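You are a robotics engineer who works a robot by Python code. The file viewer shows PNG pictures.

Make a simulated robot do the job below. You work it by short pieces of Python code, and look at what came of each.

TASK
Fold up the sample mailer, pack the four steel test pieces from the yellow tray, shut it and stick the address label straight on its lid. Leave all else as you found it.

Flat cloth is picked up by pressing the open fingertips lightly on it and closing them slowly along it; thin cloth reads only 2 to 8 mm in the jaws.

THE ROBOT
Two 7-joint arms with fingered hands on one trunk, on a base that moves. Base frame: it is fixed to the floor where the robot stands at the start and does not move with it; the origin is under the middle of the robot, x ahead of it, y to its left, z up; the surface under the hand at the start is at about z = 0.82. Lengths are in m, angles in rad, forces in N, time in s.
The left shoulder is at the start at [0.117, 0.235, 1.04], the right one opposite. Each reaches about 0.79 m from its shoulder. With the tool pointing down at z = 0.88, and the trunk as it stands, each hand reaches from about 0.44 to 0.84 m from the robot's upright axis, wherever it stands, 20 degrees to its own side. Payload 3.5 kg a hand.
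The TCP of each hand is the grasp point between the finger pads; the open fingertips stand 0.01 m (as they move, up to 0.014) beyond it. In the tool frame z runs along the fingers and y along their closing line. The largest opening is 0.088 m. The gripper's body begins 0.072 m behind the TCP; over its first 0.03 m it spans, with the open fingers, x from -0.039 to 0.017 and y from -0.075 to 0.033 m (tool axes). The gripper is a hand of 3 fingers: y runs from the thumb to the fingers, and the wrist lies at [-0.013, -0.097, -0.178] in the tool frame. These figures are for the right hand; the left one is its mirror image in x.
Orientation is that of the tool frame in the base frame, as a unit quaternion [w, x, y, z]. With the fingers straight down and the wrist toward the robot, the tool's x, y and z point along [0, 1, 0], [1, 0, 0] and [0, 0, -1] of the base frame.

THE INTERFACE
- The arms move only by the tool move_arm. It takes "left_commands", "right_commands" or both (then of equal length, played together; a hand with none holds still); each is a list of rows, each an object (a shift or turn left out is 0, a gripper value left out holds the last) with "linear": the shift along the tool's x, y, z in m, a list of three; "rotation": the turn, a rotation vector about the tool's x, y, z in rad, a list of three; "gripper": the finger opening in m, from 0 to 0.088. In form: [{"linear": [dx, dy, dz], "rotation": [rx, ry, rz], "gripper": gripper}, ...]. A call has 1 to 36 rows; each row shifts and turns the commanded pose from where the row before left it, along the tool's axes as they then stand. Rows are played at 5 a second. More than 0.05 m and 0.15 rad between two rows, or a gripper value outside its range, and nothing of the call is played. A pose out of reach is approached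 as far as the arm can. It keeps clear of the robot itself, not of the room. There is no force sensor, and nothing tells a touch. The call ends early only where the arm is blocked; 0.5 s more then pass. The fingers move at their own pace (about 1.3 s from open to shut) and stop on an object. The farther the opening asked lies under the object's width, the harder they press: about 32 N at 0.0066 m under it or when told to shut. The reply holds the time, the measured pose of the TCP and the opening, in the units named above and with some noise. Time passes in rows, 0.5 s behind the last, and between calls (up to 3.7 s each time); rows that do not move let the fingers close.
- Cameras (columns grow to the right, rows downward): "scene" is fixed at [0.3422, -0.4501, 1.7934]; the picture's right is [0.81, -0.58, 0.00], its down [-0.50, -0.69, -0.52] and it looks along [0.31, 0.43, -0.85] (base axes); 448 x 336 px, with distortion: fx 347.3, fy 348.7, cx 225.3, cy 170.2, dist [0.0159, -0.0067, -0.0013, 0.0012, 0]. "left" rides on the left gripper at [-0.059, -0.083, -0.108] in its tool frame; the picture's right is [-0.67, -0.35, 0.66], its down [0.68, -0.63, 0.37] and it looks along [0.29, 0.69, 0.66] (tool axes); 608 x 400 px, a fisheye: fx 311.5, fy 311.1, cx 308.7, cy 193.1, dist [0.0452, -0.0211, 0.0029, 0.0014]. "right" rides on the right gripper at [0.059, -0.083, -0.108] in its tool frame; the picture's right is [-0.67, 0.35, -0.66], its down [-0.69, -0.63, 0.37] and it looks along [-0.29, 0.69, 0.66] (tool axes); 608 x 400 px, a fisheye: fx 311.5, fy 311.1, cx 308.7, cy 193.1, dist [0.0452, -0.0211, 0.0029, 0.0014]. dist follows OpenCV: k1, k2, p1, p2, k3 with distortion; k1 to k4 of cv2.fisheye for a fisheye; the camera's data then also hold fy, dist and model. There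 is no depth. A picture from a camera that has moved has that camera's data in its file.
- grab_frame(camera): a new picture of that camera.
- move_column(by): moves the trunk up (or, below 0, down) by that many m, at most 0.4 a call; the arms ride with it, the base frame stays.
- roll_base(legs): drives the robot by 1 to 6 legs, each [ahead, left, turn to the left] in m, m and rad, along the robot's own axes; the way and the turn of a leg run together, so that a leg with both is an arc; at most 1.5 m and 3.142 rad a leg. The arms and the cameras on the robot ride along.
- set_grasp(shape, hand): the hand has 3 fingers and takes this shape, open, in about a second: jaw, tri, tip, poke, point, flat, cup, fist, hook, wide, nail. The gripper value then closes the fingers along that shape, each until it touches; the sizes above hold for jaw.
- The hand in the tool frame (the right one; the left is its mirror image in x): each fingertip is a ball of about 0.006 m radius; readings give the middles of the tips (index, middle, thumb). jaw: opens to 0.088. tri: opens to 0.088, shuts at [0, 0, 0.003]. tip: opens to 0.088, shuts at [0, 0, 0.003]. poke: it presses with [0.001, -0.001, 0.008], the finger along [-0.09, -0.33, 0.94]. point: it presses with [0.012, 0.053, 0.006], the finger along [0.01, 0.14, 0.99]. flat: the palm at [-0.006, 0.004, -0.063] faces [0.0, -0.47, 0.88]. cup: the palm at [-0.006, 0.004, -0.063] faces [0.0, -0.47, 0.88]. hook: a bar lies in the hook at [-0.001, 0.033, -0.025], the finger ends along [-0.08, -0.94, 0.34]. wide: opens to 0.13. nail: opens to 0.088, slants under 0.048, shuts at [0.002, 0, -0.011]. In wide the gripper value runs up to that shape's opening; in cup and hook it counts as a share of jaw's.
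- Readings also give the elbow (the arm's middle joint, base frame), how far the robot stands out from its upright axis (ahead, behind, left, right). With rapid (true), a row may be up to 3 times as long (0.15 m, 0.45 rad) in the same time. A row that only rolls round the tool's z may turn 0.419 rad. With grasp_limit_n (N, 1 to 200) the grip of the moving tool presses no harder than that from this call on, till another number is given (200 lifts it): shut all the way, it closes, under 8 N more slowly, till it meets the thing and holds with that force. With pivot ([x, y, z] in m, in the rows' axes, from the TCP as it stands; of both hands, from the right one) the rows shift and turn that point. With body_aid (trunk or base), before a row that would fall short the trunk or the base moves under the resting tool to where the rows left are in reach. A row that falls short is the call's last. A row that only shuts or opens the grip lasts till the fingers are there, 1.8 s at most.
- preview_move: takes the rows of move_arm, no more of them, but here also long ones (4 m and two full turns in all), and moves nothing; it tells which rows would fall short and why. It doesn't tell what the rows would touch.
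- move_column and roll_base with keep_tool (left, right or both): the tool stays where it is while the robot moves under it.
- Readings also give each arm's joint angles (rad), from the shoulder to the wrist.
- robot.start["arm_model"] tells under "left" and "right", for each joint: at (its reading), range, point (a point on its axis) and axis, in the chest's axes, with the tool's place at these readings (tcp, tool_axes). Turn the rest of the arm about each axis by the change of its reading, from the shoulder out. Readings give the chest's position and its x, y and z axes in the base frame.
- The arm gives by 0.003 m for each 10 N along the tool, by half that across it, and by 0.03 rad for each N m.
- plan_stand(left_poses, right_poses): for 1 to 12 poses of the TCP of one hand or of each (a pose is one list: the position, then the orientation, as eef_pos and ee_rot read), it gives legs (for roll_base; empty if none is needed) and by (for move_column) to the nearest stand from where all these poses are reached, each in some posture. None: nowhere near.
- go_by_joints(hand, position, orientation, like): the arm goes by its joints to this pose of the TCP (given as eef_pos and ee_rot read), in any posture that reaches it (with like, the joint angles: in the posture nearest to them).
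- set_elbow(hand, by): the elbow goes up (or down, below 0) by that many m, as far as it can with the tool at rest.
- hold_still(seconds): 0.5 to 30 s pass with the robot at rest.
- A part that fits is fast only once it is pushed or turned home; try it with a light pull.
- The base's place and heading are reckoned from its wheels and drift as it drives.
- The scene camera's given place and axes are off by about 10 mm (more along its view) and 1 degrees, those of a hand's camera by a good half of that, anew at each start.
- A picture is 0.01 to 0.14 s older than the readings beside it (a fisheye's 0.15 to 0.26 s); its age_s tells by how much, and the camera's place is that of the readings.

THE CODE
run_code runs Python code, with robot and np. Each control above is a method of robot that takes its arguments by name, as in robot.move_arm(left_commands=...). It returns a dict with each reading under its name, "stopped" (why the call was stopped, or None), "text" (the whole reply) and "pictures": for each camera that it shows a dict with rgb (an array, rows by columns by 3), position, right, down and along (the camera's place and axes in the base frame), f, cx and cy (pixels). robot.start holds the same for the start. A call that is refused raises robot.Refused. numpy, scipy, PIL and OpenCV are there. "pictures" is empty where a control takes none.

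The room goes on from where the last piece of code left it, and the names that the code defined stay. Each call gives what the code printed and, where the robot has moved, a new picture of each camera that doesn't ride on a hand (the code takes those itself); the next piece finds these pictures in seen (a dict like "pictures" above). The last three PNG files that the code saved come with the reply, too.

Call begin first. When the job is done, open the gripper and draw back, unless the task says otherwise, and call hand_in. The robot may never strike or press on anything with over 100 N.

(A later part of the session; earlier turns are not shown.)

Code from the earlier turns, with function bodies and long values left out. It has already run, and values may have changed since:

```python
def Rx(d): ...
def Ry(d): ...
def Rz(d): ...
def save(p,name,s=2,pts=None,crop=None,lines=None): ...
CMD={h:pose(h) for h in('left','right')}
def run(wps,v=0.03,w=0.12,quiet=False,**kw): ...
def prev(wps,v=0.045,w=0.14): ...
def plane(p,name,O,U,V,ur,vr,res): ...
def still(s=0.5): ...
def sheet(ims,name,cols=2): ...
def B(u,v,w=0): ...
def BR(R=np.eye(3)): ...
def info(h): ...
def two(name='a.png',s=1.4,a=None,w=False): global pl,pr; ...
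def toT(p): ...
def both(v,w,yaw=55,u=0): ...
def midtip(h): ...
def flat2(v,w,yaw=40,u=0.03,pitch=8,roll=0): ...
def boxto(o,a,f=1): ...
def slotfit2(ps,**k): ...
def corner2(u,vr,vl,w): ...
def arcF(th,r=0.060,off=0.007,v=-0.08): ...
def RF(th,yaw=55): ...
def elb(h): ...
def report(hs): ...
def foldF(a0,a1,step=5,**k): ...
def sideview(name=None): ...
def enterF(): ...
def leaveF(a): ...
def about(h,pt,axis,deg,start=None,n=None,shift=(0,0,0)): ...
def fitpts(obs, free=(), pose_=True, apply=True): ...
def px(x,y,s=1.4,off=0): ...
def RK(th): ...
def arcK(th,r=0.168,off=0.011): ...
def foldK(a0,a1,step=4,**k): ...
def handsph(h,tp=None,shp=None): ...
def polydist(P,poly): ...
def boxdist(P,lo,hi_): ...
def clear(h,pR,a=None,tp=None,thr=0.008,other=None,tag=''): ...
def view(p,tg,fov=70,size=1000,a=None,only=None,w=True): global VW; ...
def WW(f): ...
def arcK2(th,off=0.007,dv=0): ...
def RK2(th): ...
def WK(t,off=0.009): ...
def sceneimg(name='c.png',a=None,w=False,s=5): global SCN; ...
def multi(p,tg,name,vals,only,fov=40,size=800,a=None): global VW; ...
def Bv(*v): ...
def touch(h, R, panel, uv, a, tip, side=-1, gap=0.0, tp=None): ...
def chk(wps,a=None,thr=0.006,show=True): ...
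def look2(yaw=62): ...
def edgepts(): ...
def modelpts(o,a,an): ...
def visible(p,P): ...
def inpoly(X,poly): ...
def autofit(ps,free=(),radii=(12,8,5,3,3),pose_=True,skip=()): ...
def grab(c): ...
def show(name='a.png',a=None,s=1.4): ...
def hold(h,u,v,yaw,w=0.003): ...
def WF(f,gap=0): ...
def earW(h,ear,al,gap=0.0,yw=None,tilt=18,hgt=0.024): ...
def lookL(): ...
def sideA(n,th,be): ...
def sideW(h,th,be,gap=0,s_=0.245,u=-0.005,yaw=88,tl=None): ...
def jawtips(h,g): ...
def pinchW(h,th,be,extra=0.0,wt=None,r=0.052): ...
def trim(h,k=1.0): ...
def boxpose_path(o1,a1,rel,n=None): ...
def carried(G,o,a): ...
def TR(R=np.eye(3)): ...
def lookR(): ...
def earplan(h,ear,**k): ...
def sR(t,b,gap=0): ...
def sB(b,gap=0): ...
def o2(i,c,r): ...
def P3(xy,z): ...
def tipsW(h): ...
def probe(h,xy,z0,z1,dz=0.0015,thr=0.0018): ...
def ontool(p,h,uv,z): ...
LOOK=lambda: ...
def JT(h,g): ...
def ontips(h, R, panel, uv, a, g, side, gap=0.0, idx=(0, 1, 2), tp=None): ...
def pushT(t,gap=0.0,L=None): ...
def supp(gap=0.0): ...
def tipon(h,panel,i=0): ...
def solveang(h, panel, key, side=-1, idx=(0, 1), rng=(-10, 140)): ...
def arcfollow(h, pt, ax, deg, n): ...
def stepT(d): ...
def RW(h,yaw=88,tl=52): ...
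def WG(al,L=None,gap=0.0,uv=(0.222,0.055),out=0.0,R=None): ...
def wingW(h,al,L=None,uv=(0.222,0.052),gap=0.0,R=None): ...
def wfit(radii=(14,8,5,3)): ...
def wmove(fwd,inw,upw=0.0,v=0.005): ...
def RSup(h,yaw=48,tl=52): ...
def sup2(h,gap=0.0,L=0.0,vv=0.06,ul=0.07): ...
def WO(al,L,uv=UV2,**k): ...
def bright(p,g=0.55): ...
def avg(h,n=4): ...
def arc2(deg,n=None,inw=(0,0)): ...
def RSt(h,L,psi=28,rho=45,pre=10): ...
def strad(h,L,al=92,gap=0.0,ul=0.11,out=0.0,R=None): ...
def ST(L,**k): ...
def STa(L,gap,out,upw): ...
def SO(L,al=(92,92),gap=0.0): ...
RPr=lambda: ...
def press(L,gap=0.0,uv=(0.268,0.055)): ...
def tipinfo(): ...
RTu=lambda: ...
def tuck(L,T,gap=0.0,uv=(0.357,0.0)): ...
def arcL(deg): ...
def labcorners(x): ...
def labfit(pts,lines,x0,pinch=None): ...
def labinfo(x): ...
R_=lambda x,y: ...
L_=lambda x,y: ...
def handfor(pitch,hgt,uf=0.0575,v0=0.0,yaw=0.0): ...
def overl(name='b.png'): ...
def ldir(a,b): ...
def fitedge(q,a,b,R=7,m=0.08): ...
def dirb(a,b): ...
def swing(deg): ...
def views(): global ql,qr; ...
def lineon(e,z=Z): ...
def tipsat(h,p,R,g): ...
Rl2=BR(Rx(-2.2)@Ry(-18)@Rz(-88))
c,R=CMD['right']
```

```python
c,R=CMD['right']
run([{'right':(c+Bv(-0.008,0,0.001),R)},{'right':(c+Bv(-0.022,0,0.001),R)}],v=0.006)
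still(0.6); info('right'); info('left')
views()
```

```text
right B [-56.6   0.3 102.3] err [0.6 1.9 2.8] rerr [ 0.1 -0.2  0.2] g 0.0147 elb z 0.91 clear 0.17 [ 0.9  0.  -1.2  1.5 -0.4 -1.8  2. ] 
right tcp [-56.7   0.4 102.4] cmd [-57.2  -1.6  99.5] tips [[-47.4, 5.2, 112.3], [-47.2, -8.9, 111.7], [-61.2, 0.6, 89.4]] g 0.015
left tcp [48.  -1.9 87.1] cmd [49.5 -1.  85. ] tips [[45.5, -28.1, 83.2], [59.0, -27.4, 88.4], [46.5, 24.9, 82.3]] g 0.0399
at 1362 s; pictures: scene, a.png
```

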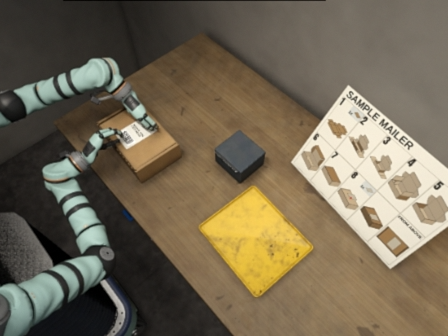

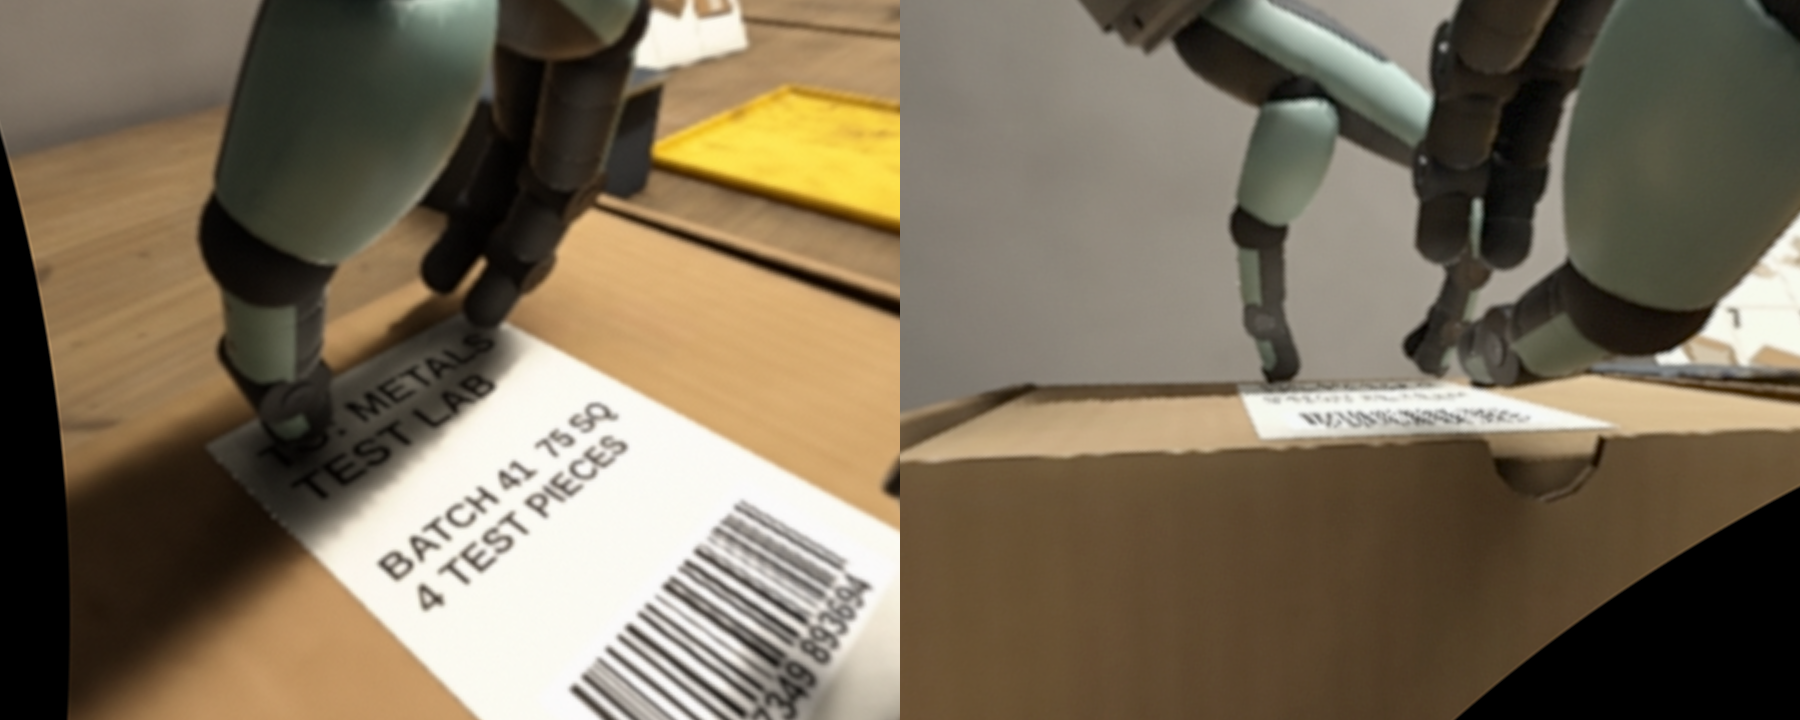

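```python
c,R=CMD['right']
wr=[{'right':(B(-0.085,-0.005,0.13),R)},{'right':(B(-0.10,-0.02,0.19),R)}]
print(prev(wr)['text'][:200])
run([{'left':(B(0.0495,-0.001,0.10),Rl2)}],v=0.008)
run(wr,v=0.04)
wl=[{'left':(B(0.06,-0.03,0.15),Rl2)}]
print(prev(wl)['text'][:200])
run(wl,v=0.04)
still(0.7)
pl=avg('left',2); pr=avg('right',2)
ims=[plane(p,None,B(0,0,0.0757),Bv(0,-1,0),Bv(1,0,0),(-0.135,0.135),(-0.1,0.1),0.0003) for p in(pl,pr)]
sheet(ims,'a.png'); sheet([save(pl,None,1.4),save(pr,None,1.4)],'b.png')
```

```text
3 rows: every row is in reach
right fingertips at the last pose, as now bent (base frame): [[0.406, 0.243, 1.024], [0.407, 0.229, 1.024], [0.393, 0.238, 1.001]]
every row is in reach
right fingertips at the last pose, as now bent (base frame): [[0.406, 0.243, 1.024], [0.407, 0.229, 1.024], [0.393, 0.238, 1.001]]
left B [ 49.   -0.4 100.8] err [-0.5  0.6  0.8] rerr [ 0.  -0.3 -0.1] g 0.0399 elb z 1.03 clear 0.22 [ 1.2  0.6 -0.6  1.2  1.8 -1.5 -0.7] 
right B [-100.2  -18.6  192.1] err [-0.2  1.4  2.1] rerr [0.1 0.2 0.2] g 0.015 elb z 0.92 clear 0.17 [ 0.9  0.  -1.1  1.9 -0.3 -2.   1.8] 
2 rows: every row is in reach
left fingertips at the last pose, as now bent (base frame): [[0.557, 0.212, 0.968], [0.57, 0.213, 0.973], [0.556, 0.265, 0.969]]
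every row is in reach
left fingertips at the last pose, as now bent (base frame): [[0.557, 0.212, 0.968], [0.57, 0.213, 0.973], [0.556, 0.265, 0.969]]
left B [ 60.5 -29.7 149.8] err [ 0.5  0.3 -0.2] rerr [-0.1 -0.1 -0.2] g 0.0399 elb z 1.06 clear 0.25 [ 1.3  0.5 -0.6  1.1  1.9 -1.5 -0.6]
at 1366 s; pictures: scene, a.png, b.png
```

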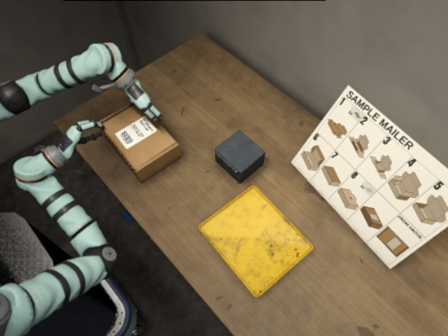

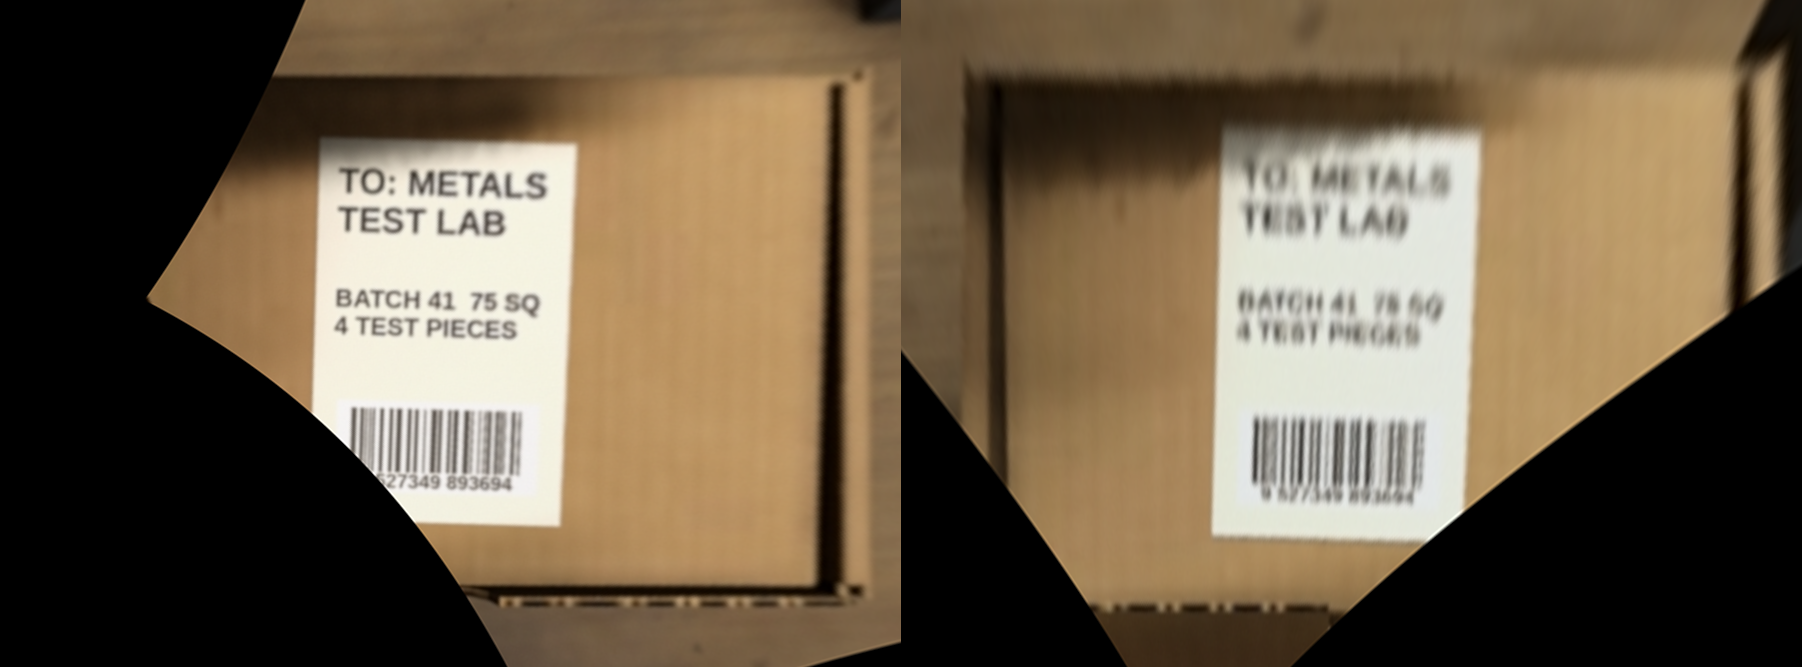

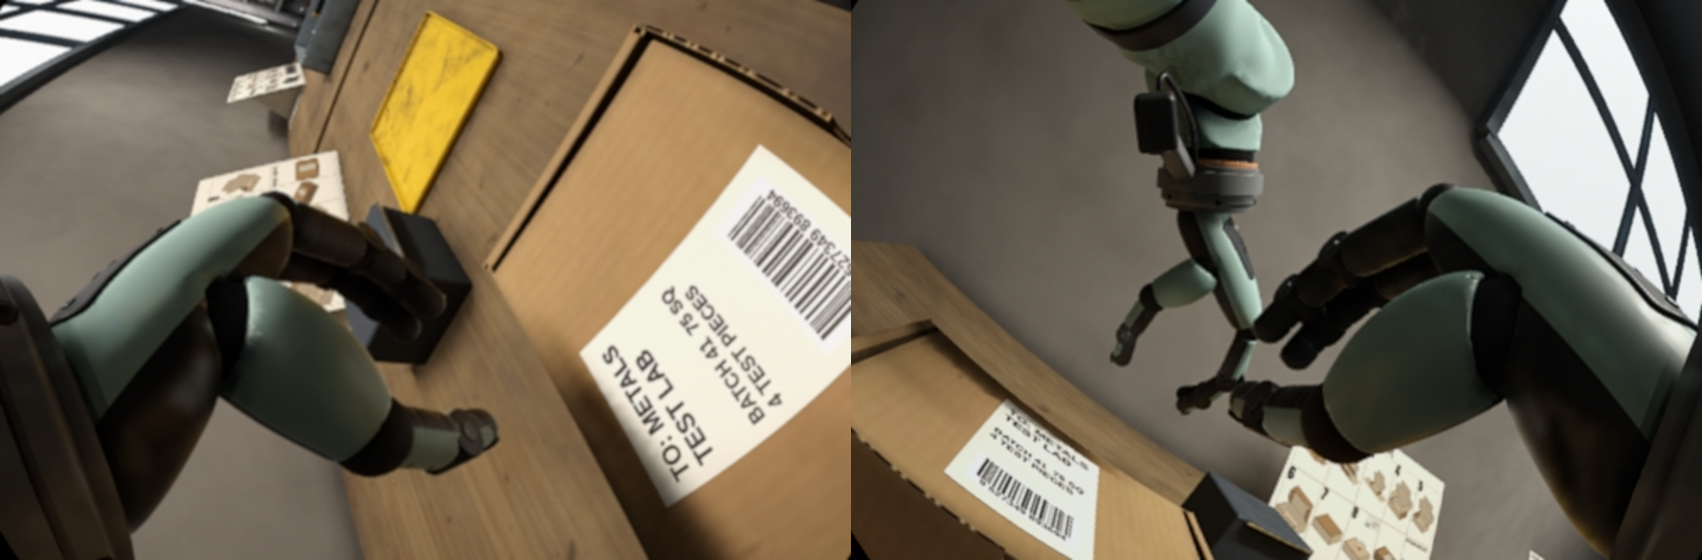

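```python
def labview(name='a.png'):
    global pl,pr
    still(0.7); pl=avg('left',2); pr=avg('right',2)
    ims=[plane(p,None,B(0,0,0.0757),Bv(0,-1,0),Bv(1,0,0),(-0.135,0.135),(-0.1,0.1),0.0003) for p in(pl,pr)]
    sheet(ims,name); return ims
im0=ims
Rp=BR(Rx(-1.5)@Ry(-10)@Rz(-88))
print(tipsat('left',B(-0.028,0,0.1),Rp,0.04).tolist())
wl=[{'left':(B(-0.028,0.003,0.12),Rp)},{'left':(B(-0.028,0.003,0.095),Rp)}]
print(prev(wl)['text'][:100])
wr=[{'right':(B(-0.14,-0.05,0.20),CMD['right'][1])}]
print(prev(wr)['text'][:100])
```

```text
[[-31.5, -26.2, 97.0], [-17.7, -25.7, 99.4], [-28.5, 26.9, 96.7]]
4 rows: every row is in reach
left fingertips at the last pose, as now bent (base frame): [[0.466, 0.238, 0.913], [0.48, 0.24, 0.916], [0.465, 0.291, 0.914]]
every row is in reach
left fingertips at the last pose, as now bent (base frame): [[0.466, 0.238, 0.
2 rows: every row is in reach
right fingertips at the last pose, as now bent (base frame): [[0.369, 0.21, 1.034], [0.37, 0.196, 1.034], [0.356, 0.205, 1.011]]
every row is in reach
right fingertips at the last pose, as now bent (base frame): [[0.369, 0.21, 1.
at 1366 s; pictures: scene
```

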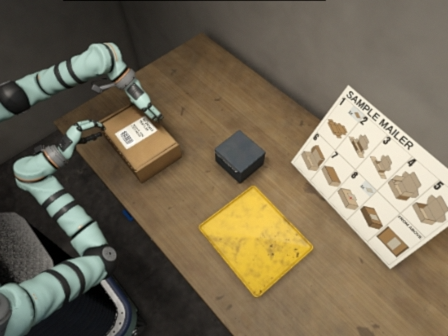

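```python
run(wr,v=0.04)
run(wl[:1],v=0.04); run(wl[1:],v=0.015); still(0.5); info('left')
for w in(0.088,0.0855,0.0835):
    run([{'left':(B(-0.028,0.003,w),Rp)}],v=0.005,quiet=True); still(0.5); info('left')
two('b.png')
```

```text
right B [-140.9  -47.1  201.2] err [-0.9  2.9  1.2] rerr [ 0.2 -0.1  0.5] g 0.015 elb z 0.90 clear 0.18 [ 0.9  0.1 -1.1  2.1 -0.3 -2.1  1.7] 
left B [-27.9   3.5 119.5] err [ 0.1  0.5 -0.5] rerr [-0.2 -0.1  0.2] g 0.0399 elb z 1.03 clear 0.23 [ 1.1  0.7 -0.6  1.5  2.  -1.6 -0.4] 
left B [-29.3   2.7  93.6] err [-1.3 -0.3 -1.4] rerr [-0.2  0.2 -0. ] g 0.0399 elb z 1.02 clear 0.22 [ 1.1  0.7 -0.6  1.5  1.9 -1.6 -0.4] 
left tcp [-29.3   2.7  93.6] cmd [-28.   3.  95.] tips [[-32.5, -23.5, 90.0], [-18.4, -22.9, 93.1], [-29.9, 29.8, 91.0]] g 0.0399
left tcp [-28.7   3.9  86.8] cmd [-28.   3.  88.] tips [[-31.9, -22.3, 83.2], [-17.8, -21.7, 86.3], [-29.3, 31.0, 84.2]] g 0.0399
left tcp [-29.1   4.5  83.6] cmd [-28.    3.   85.5] tips [[-32.3, -21.7, 80.0], [-18.1, -21.1, 83.1], [-29.6, 31.6, 81.0]] g 0.0399
left tcp [-29.4   3.4  84.1] cmd [-28.    3.   83.5] tips [[-32.6, -22.8, 80.5], [-18.4, -22.2, 83.6], [-29.9, 30.5, 81.5]] g 0.0399
at 1373 s; pictures: scene, b.png
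```

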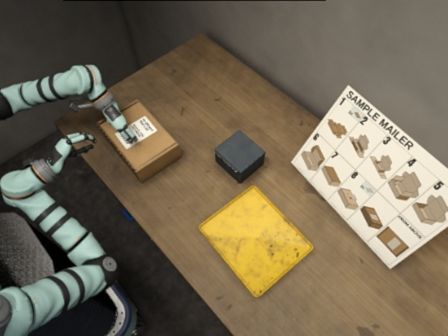

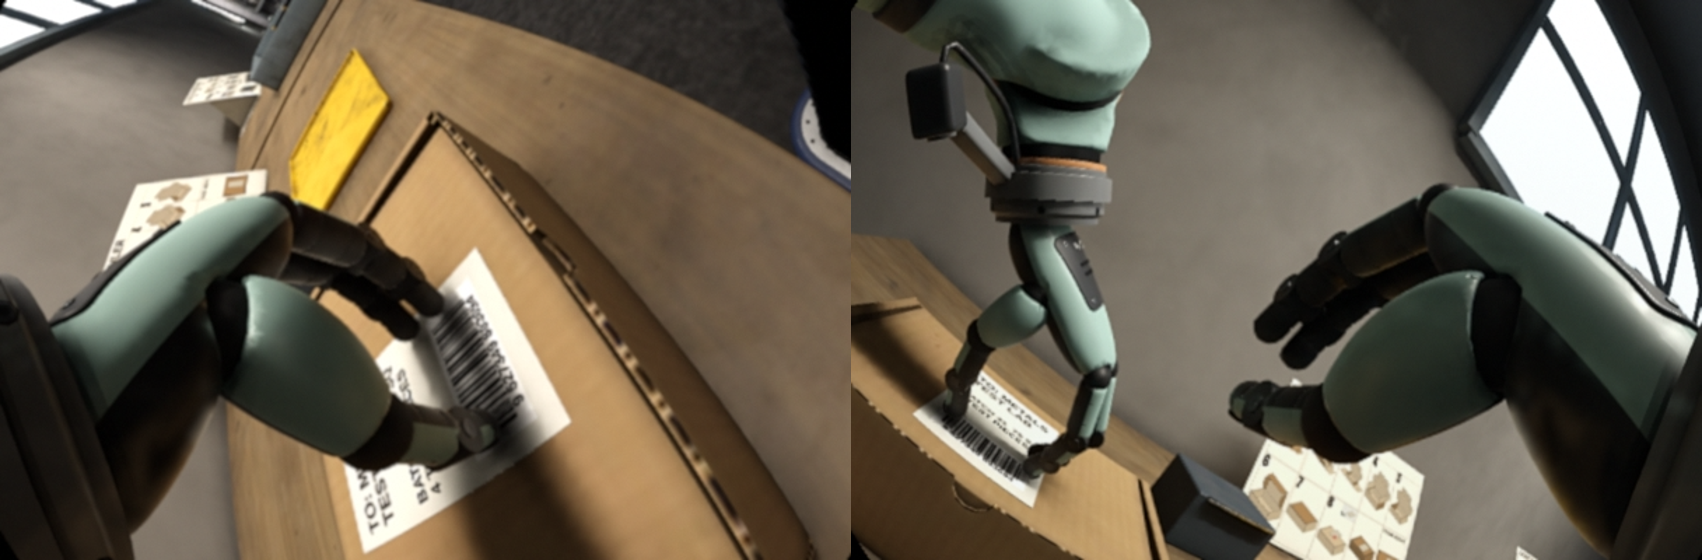

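```python
Rp2=Rz(1.5)@Rp
run([{'left':(B(-0.028,0.0008,0.0833),Rp2)}],v=0.002,w=0.01); still(0.5); info('left')
run([{'left':(B(-0.028,0.0008,0.10),Rp2)}],v=0.01)
run([{'left':(B(0.06,-0.03,0.15),Rl2)}],v=0.04)
im1=labview(None) if 0 else labview()
sheet([im0[0],im1[0]],'a.png')
```

```text
left B [-27.5   1.9  83.4] err [0.5 1.1 0.1] rerr [ 0.1 -0.2 -0.2] g 0.0404 elb z 1.01 clear 0.21 [ 1.1  0.7 -0.6  1.5  1.9 -1.5 -0.4] 
left tcp [-27.5   2.   83.4] cmd [-28.    0.8  83.3] tips [[-30.1, -24.2, 79.6], [-15.9, -23.3, 82.9], [-28.6, 30.5, 81.0]] g 0.0399
left B [-28.2   1.6  99.7] err [-0.2  0.8 -0.3] rerr [-0.2 -0.3 -0.2] g 0.0379 elb z 1.02 clear 0.22 [ 1.1  0.7 -0.6  1.5  1.9 -1.6 -0.4] 
left B [ 59.4 -29.7 147.9] err [-0.6  0.3 -2.1] rerr [-0.2 -0.  -0.2] g 0.0389 elb z 1.06 clear 0.25 [ 1.3  0.5 -0.6  1.1  1.9 -1.5 -0.6]
at 1377 s; pictures: scene, a.png
```

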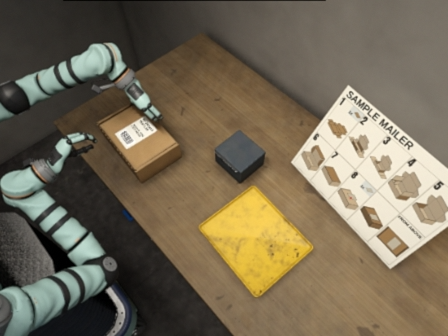

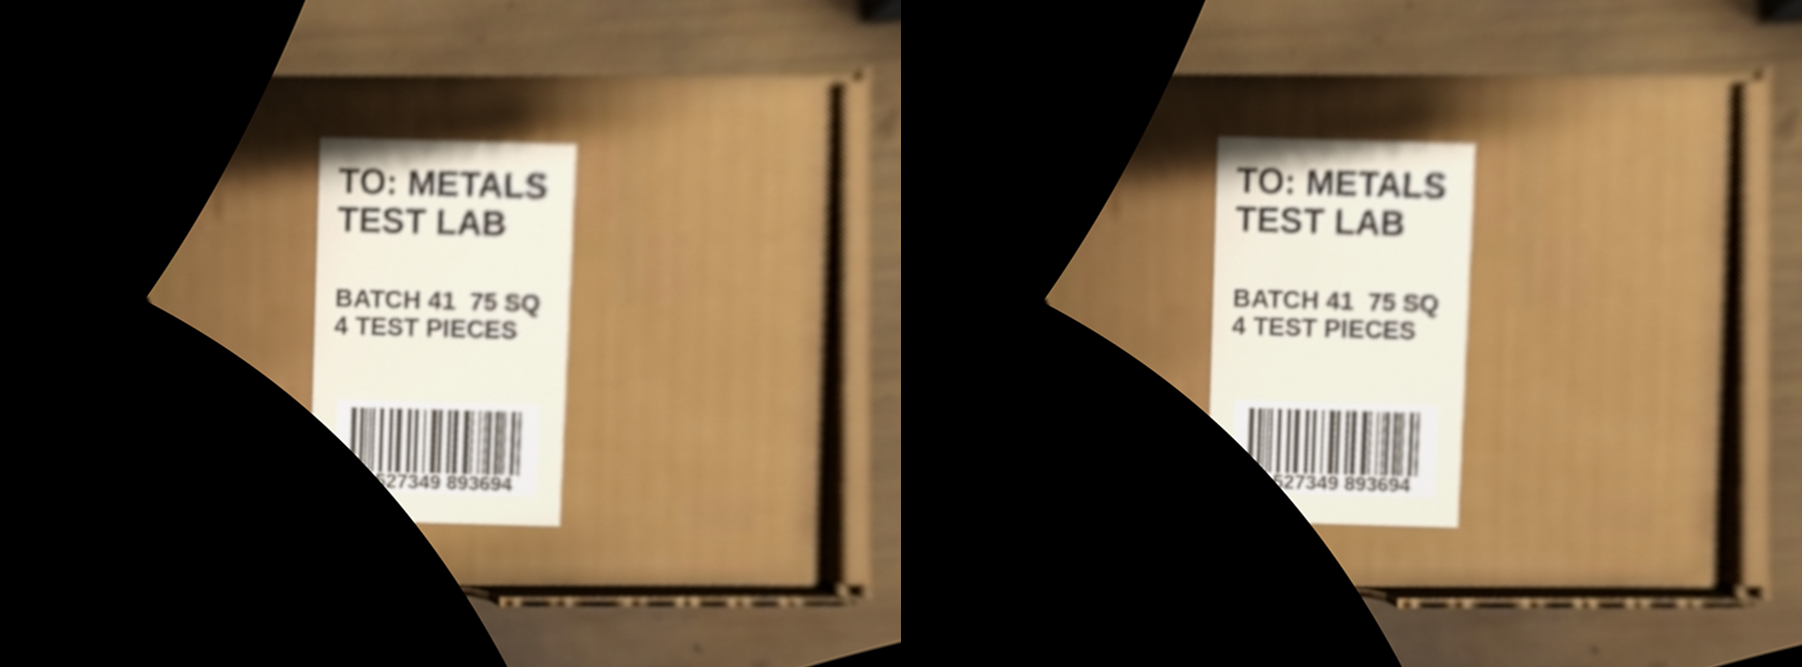

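```python
def dab(u,v,R,g,w=0.0805,hold=1.0):
    run([{'left':(B(u,v,0.100),R,g)}],v=0.04,quiet=True)
    run([{'left':(B(u,v,0.089),R)}],v=0.015,quiet=True)
    r=run([{'left':(B(u,v,w),R)}],v=0.007,quiet=True); still(hold); info('left')
    run([{'left':(B(u,v,0.100),R)}],v=0.02,quiet=True)
Rq=BR(Rx(-1.5)@Ry(-14)@Rz(-89))
print(prev([{'left':(B(0.048,0.0,0.10),Rq)},{'left':(B(0.048,0.0,0.08),Rq)}])['text'][:60])
dab(0.048,0.0,Rl2,0.04,w=0.082)
dab(0.004,0.001,Rp,0.04)
dab(-0.039,0.002,Rp,0.04,w=0.0795)
two('b.png')
```

```text
3 rows: every row is in reach
left fingertips at the last pose, as now bent (base frame): [[0.542, 0.241, 0.897], [0.556, 0.242, 0.902], [0.542, 0.294, 0.898]]
every row is in reach
left fingertips at the last pose, as n
left tcp [47.3  0.9 84.8] cmd [48. -0. 82.] tips [[44.8, -25.2, 81.7], [58.3, -24.7, 86.1], [48.1, 28.1, 81.4]] g 0.0405
left tcp [ 2.9  0.5 84.6] cmd [ 4.   1.  80.5] tips [[-0.0, -25.6, 81.5], [13.9, -25.1, 84.1], [2.2, 26.3, 81.7]] g 0.0401
left tcp [-38.4   2.   81.6] cmd [-39.    2.   79.5] tips [[-41.6, -24.0, 78.6], [-27.6, -23.7, 81.1], [-38.1, 28.9, 79.1]] g 0.0403
at 1390 s; pictures: scene, b.png
```

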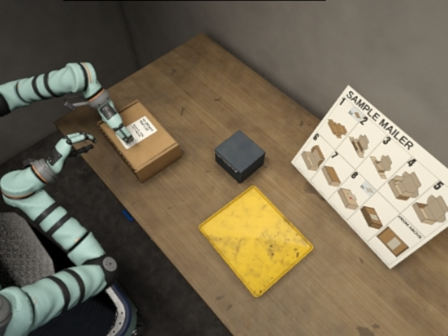

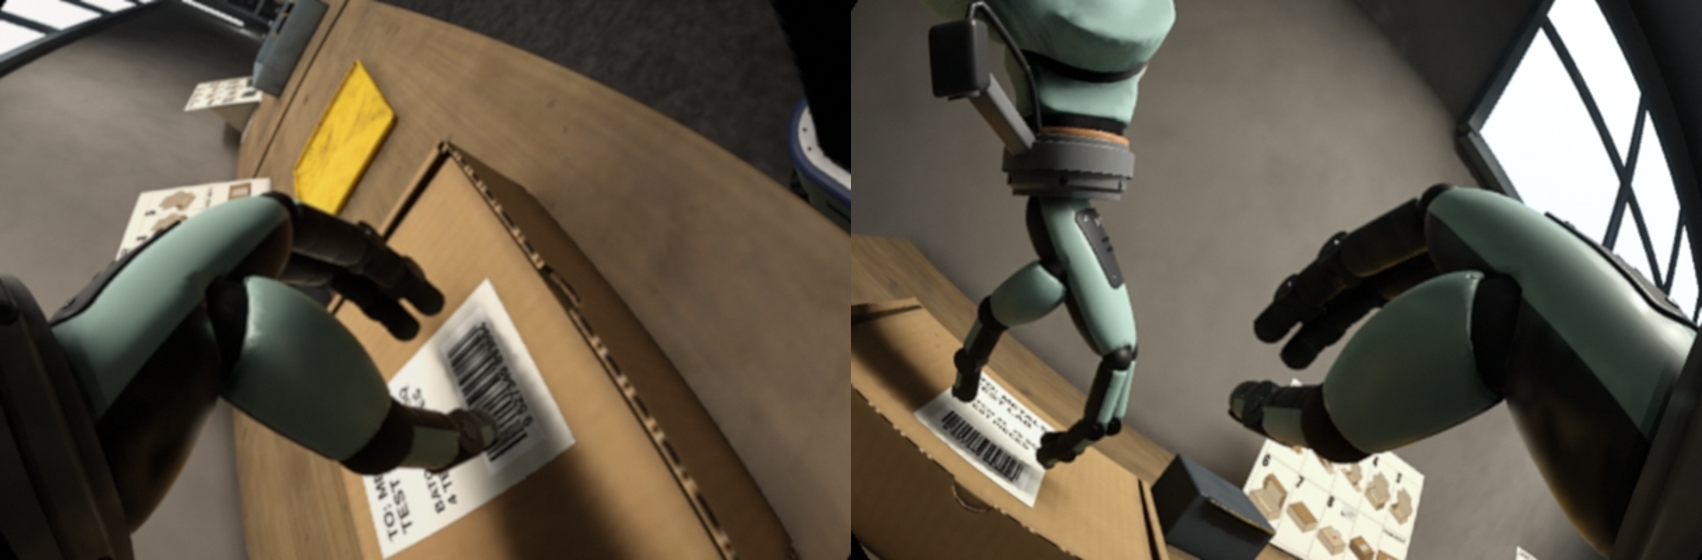

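```python
dab(-0.040,0.002,Rp,0.04,w=0.076)
dab(-0.018,0.002,Rp,0.04,w=0.0775)
dab(0.025,0.001,Rq,0.04,w=0.079)
dab(0.046,0.000,Rq,0.04,w=0.080)
run([{'left':(B(0.044,0.0,0.102),Rq,0.012)}]); still(0.6)
dab(0.044,0.000,Rq,0.012,w=0.0805)
dab(0.003,0.001,Rp,0.012,w=0.0785,hold=1.5)
dab(-0.038,0.002,Rp,0.012,w=0.0765)
run([{'left':(B(0.0,0.0,0.13),Rq,0.04)},{'left':(B(0.06,-0.03,0.15),Rl2)}],v=0.04)
im2=labview()
sheet([im0[0],im2[0]],'a.png'); sheet([save(pl,None,1.4),save(pr,None,1.4)],'b.png')
```

```text
left tcp [-41.6   2.1  82.9] cmd [-40.   2.  76.] tips [[-43.9, -23.9, 80.3], [-30.8, -23.5, 82.1], [-41.2, 29.9, 80.2]] g 0.0405
left tcp [-19.2   2.4  83.9] cmd [-18.    2.   77.5] tips [[-22.4, -23.5, 81.1], [-8.4, -23.2, 83.2], [-19.8, 29.2, 80.5]] g 0.0401
left tcp [23.1  1.3 85.1] cmd [25.  1. 79.] tips [[20.6, -25.7, 81.8], [33.6, -24.5, 85.3], [24.4, 28.4, 82.6]] g 0.0402
left tcp [44.   0.3 85.2] cmd [46.  0. 80.] tips [[40.2, -26.3, 81.4], [54.4, -25.5, 85.4], [44.9, 27.5, 82.2]] g 0.0398
left B [ 43.1   0.7 100.9] err [-0.9  0.7 -1.1] rerr [-0.1 -0.2 -0.2] g 0.0175 elb z 1.04 clear 0.23 [ 1.2  0.6 -0.6  1.1  1.9 -1.6 -0.7] 
left tcp [42.6 -2.6 84.3] cmd [44.   0.  80.5] tips [[38.3, -9.5, 82.6], [50.8, -10.7, 85.0], [41.1, -0.5, 84.8]] g 0.0112
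left tcp [ 2.3  1.2 84.2] cmd [ 3.   1.  78.5] tips [[-1.5, -10.2, 80.0], [11.5, -10.7, 83.2], [1.6, 14.0, 81.8]] g 0.0114
left tcp [-40.1   3.8  82.8] cmd [-38.    2.   76.5] tips [[-43.5, -8.1, 79.7], [-30.9, -8.0, 81.8], [-39.2, 15.3, 79.9]] g 0.01
left B [ 57.7 -29.9 149.7] err [-2.3  0.1 -0.3] rerr [ 0.   0.2 -0.3] g 0.0373 elb z 1.06 clear 0.25 [ 1.3  0.5 -0.6  1.1  1.9 -1.5 -0.6]
at 1422 s; pictures: scene, a.png, b.png
```

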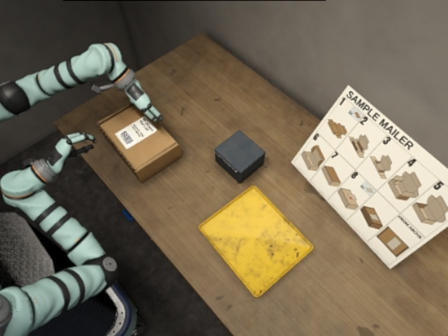

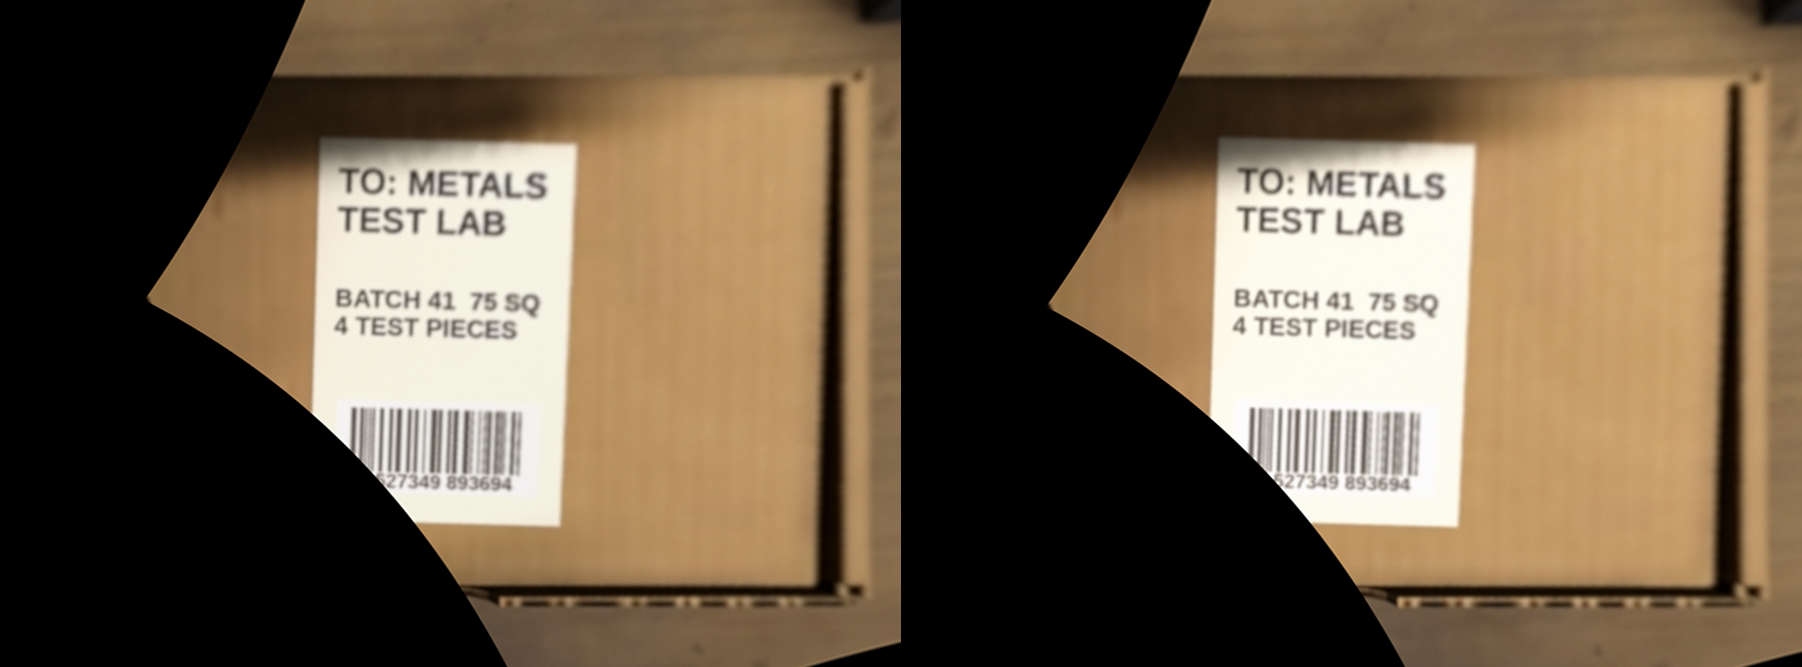

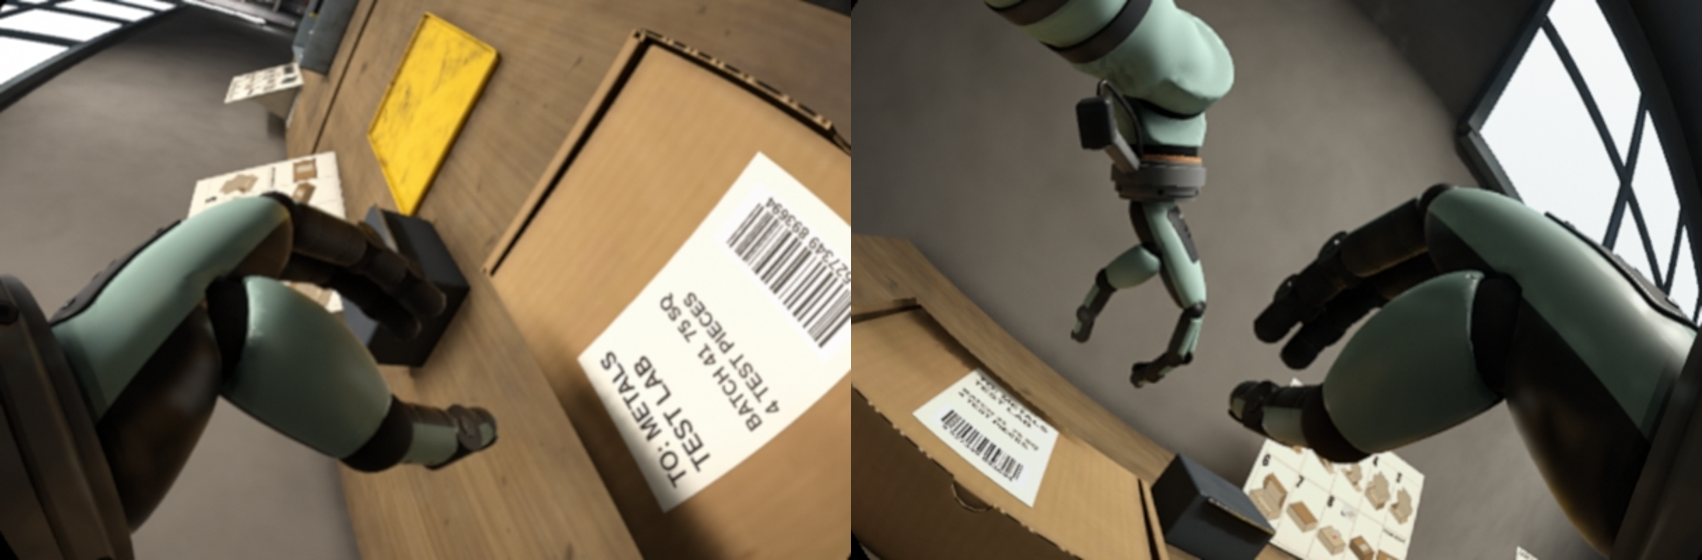

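```python
wl=[{'left':(B(0.03,0.05,0.21),Rl2,0.088)},{'left':(B(0.0,0.15,0.24),Rl2,0.088)}]
wr=[{'right':(B(-0.16,-0.07,0.22),CMD['right'][1],0.088)}]
t1=prev(wl)['text']; t2=prev(wr)['text']; print(t1[:80]); print(t2[:80])
if 'every row' in t1: run(wl[:1],v=0.04)
im3=labview()
if 'every row' in t1: run(wl[1:],v=0.05)
if 'every row' in t2: run(wr,v=0.03)
still(8)
im4=labview()
sheet([im3[0],im4[0]],'a.png')
s0=robot.start['pictures']['scene']; s1=avg('scene',2)
sheet([save(s0,None,2),save(s1,None,2)],'b.png')
sheet([save(pl,None,1.4),save(pr,None,1.4)],'c.png')
info('left'); info('right')
```

```text
6 rows: every row is in reach
left fingertips at the last pose, as now bent (base frame): [[0.484, 0.387, 1.058], [0.497, 0.388, 1.063], [0.483, 0.439, 1.057]]
1 rows: every row is in reach
right fingertips at the last pose, as now bent (base frame): [[0.35, 0.189, 1.054], [0.351, 0.175, 1.054], [0.337, 0.184, 1.03]]
every row is in reach
left fingertips at the last pose, as now bent (base frame)
every row is in reach
right fingertips at the last pose, as now bent (base frame
left B [ 29.5  50.1 208.8] err [-0.5  0.1 -1.2] rerr [ 0.  -0.1 -0. ] g 0.0809 elb z 1.08 clear 0.27 [ 1.3  0.8 -0.5  1.3  2.1 -1.7 -0.5] 
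left B [ -0.2 151.8 239.2] err [-0.2  1.8 -0.8] rerr [-0.1 -0.1 -0.1] g 0.0809 elb z 1.10 clear 0.30 [ 1.2  1.  -0.4  1.3  2.3 -1.8 -0.6] 
right B [-160.7  -67.8  220.7] err [-0.7  2.2  0.7] rerr [0.1 0.  0.1] g 0.0726 elb z 0.89 clear 0.18 [ 0.8  0.1 -1.1  2.2 -0.3 -2.1  1.7] 
left tcp [  0.1 151.5 238.8] cmd [  0. 150. 240.] tips [[-2.5, 103.2, 236.9], [11.4, 101.8, 240.7], [-0.9, 201.7, 235.9]] g 0.0809
right tcp [-160.5  -67.8  220.5] cmd [-160.  -70.  220.] tips [[-135.0, -63.8, 262.0], [-131.9, -78.6, 261.0], [-184.0, -65.2, 177.1]] g 0.08
at 1440 s; pictures: scene, a.png, b.png, c.png
```

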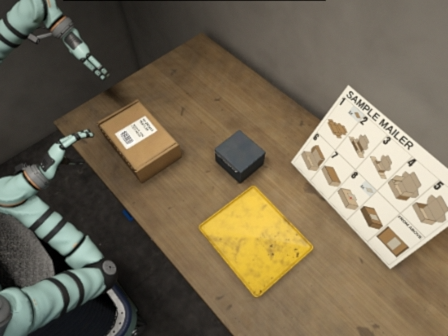

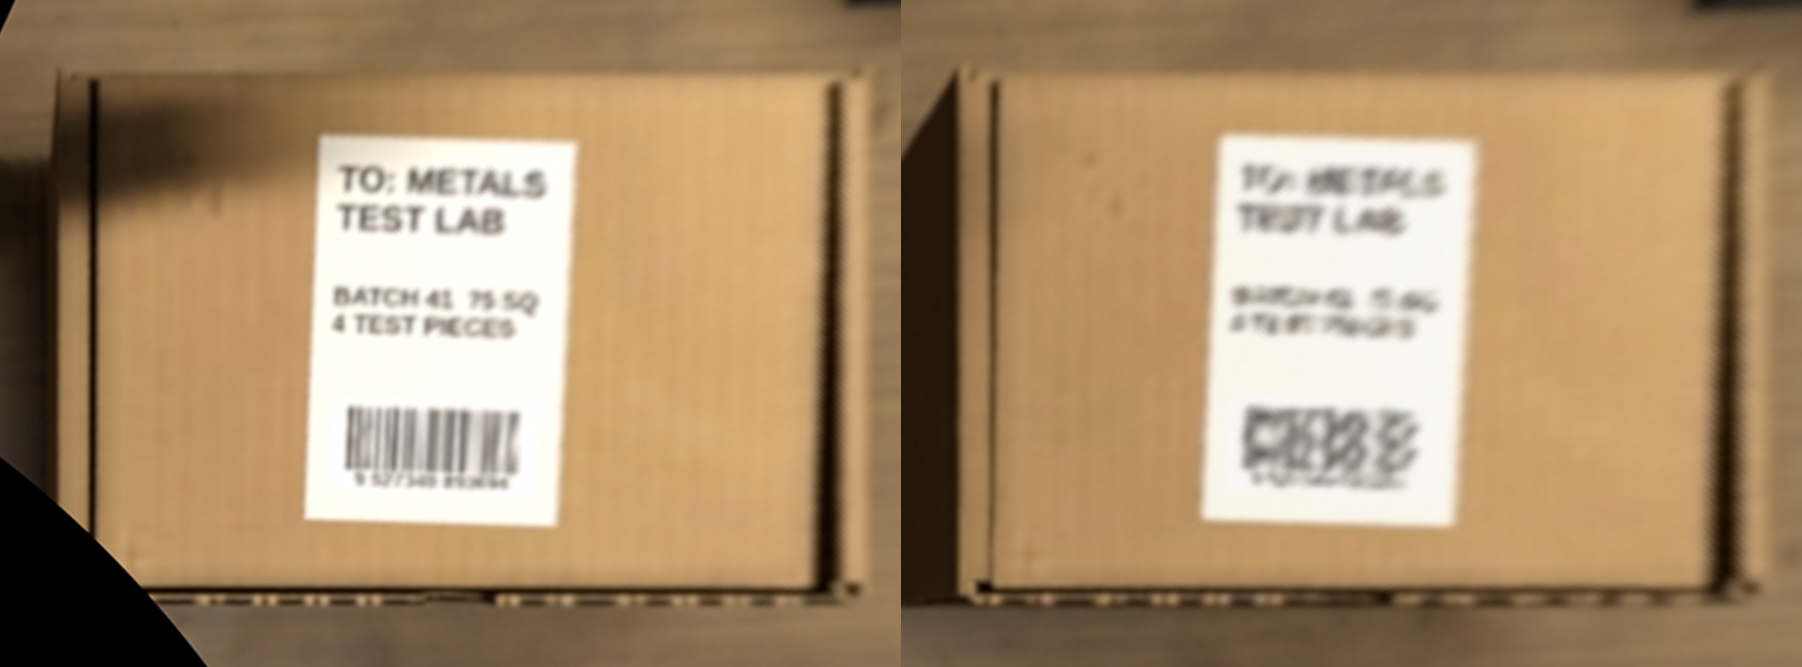

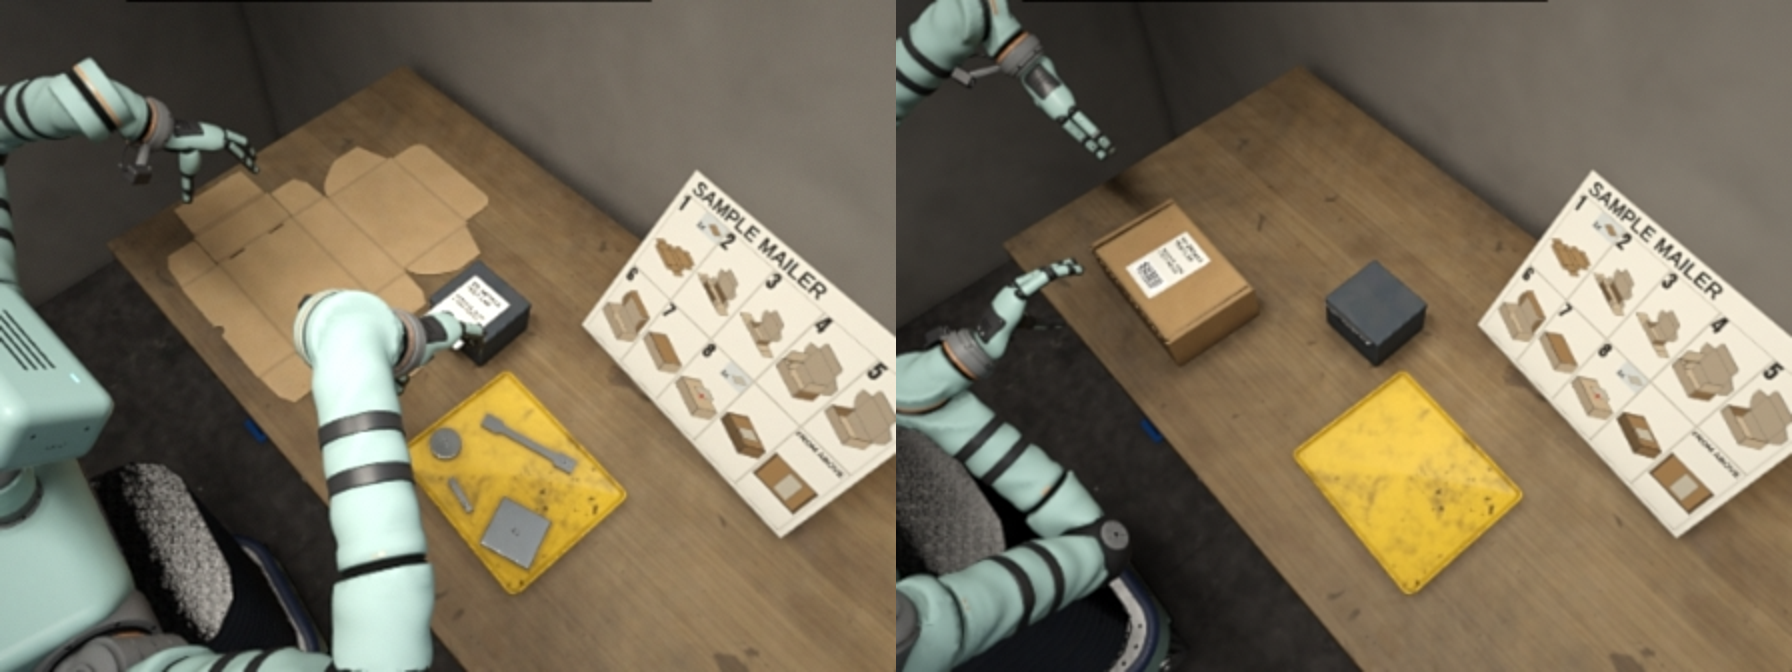

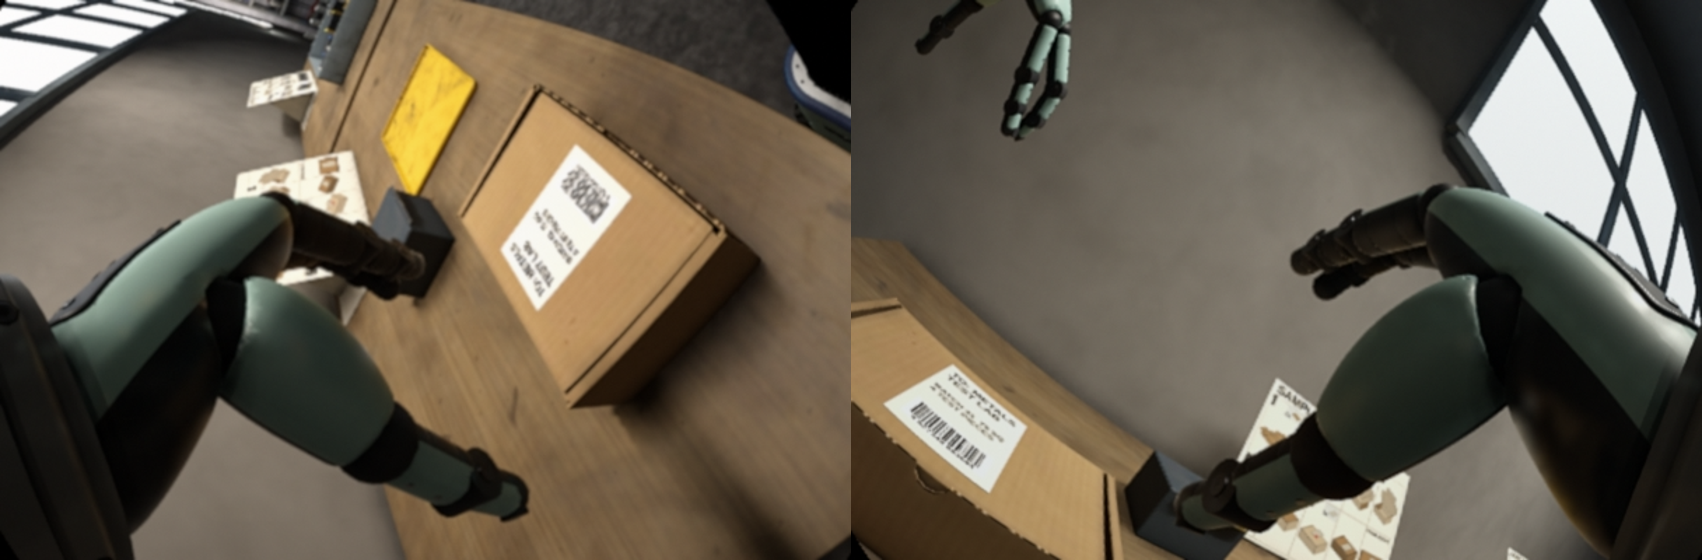

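Request:
hand_in()

```text
Handed in.
```

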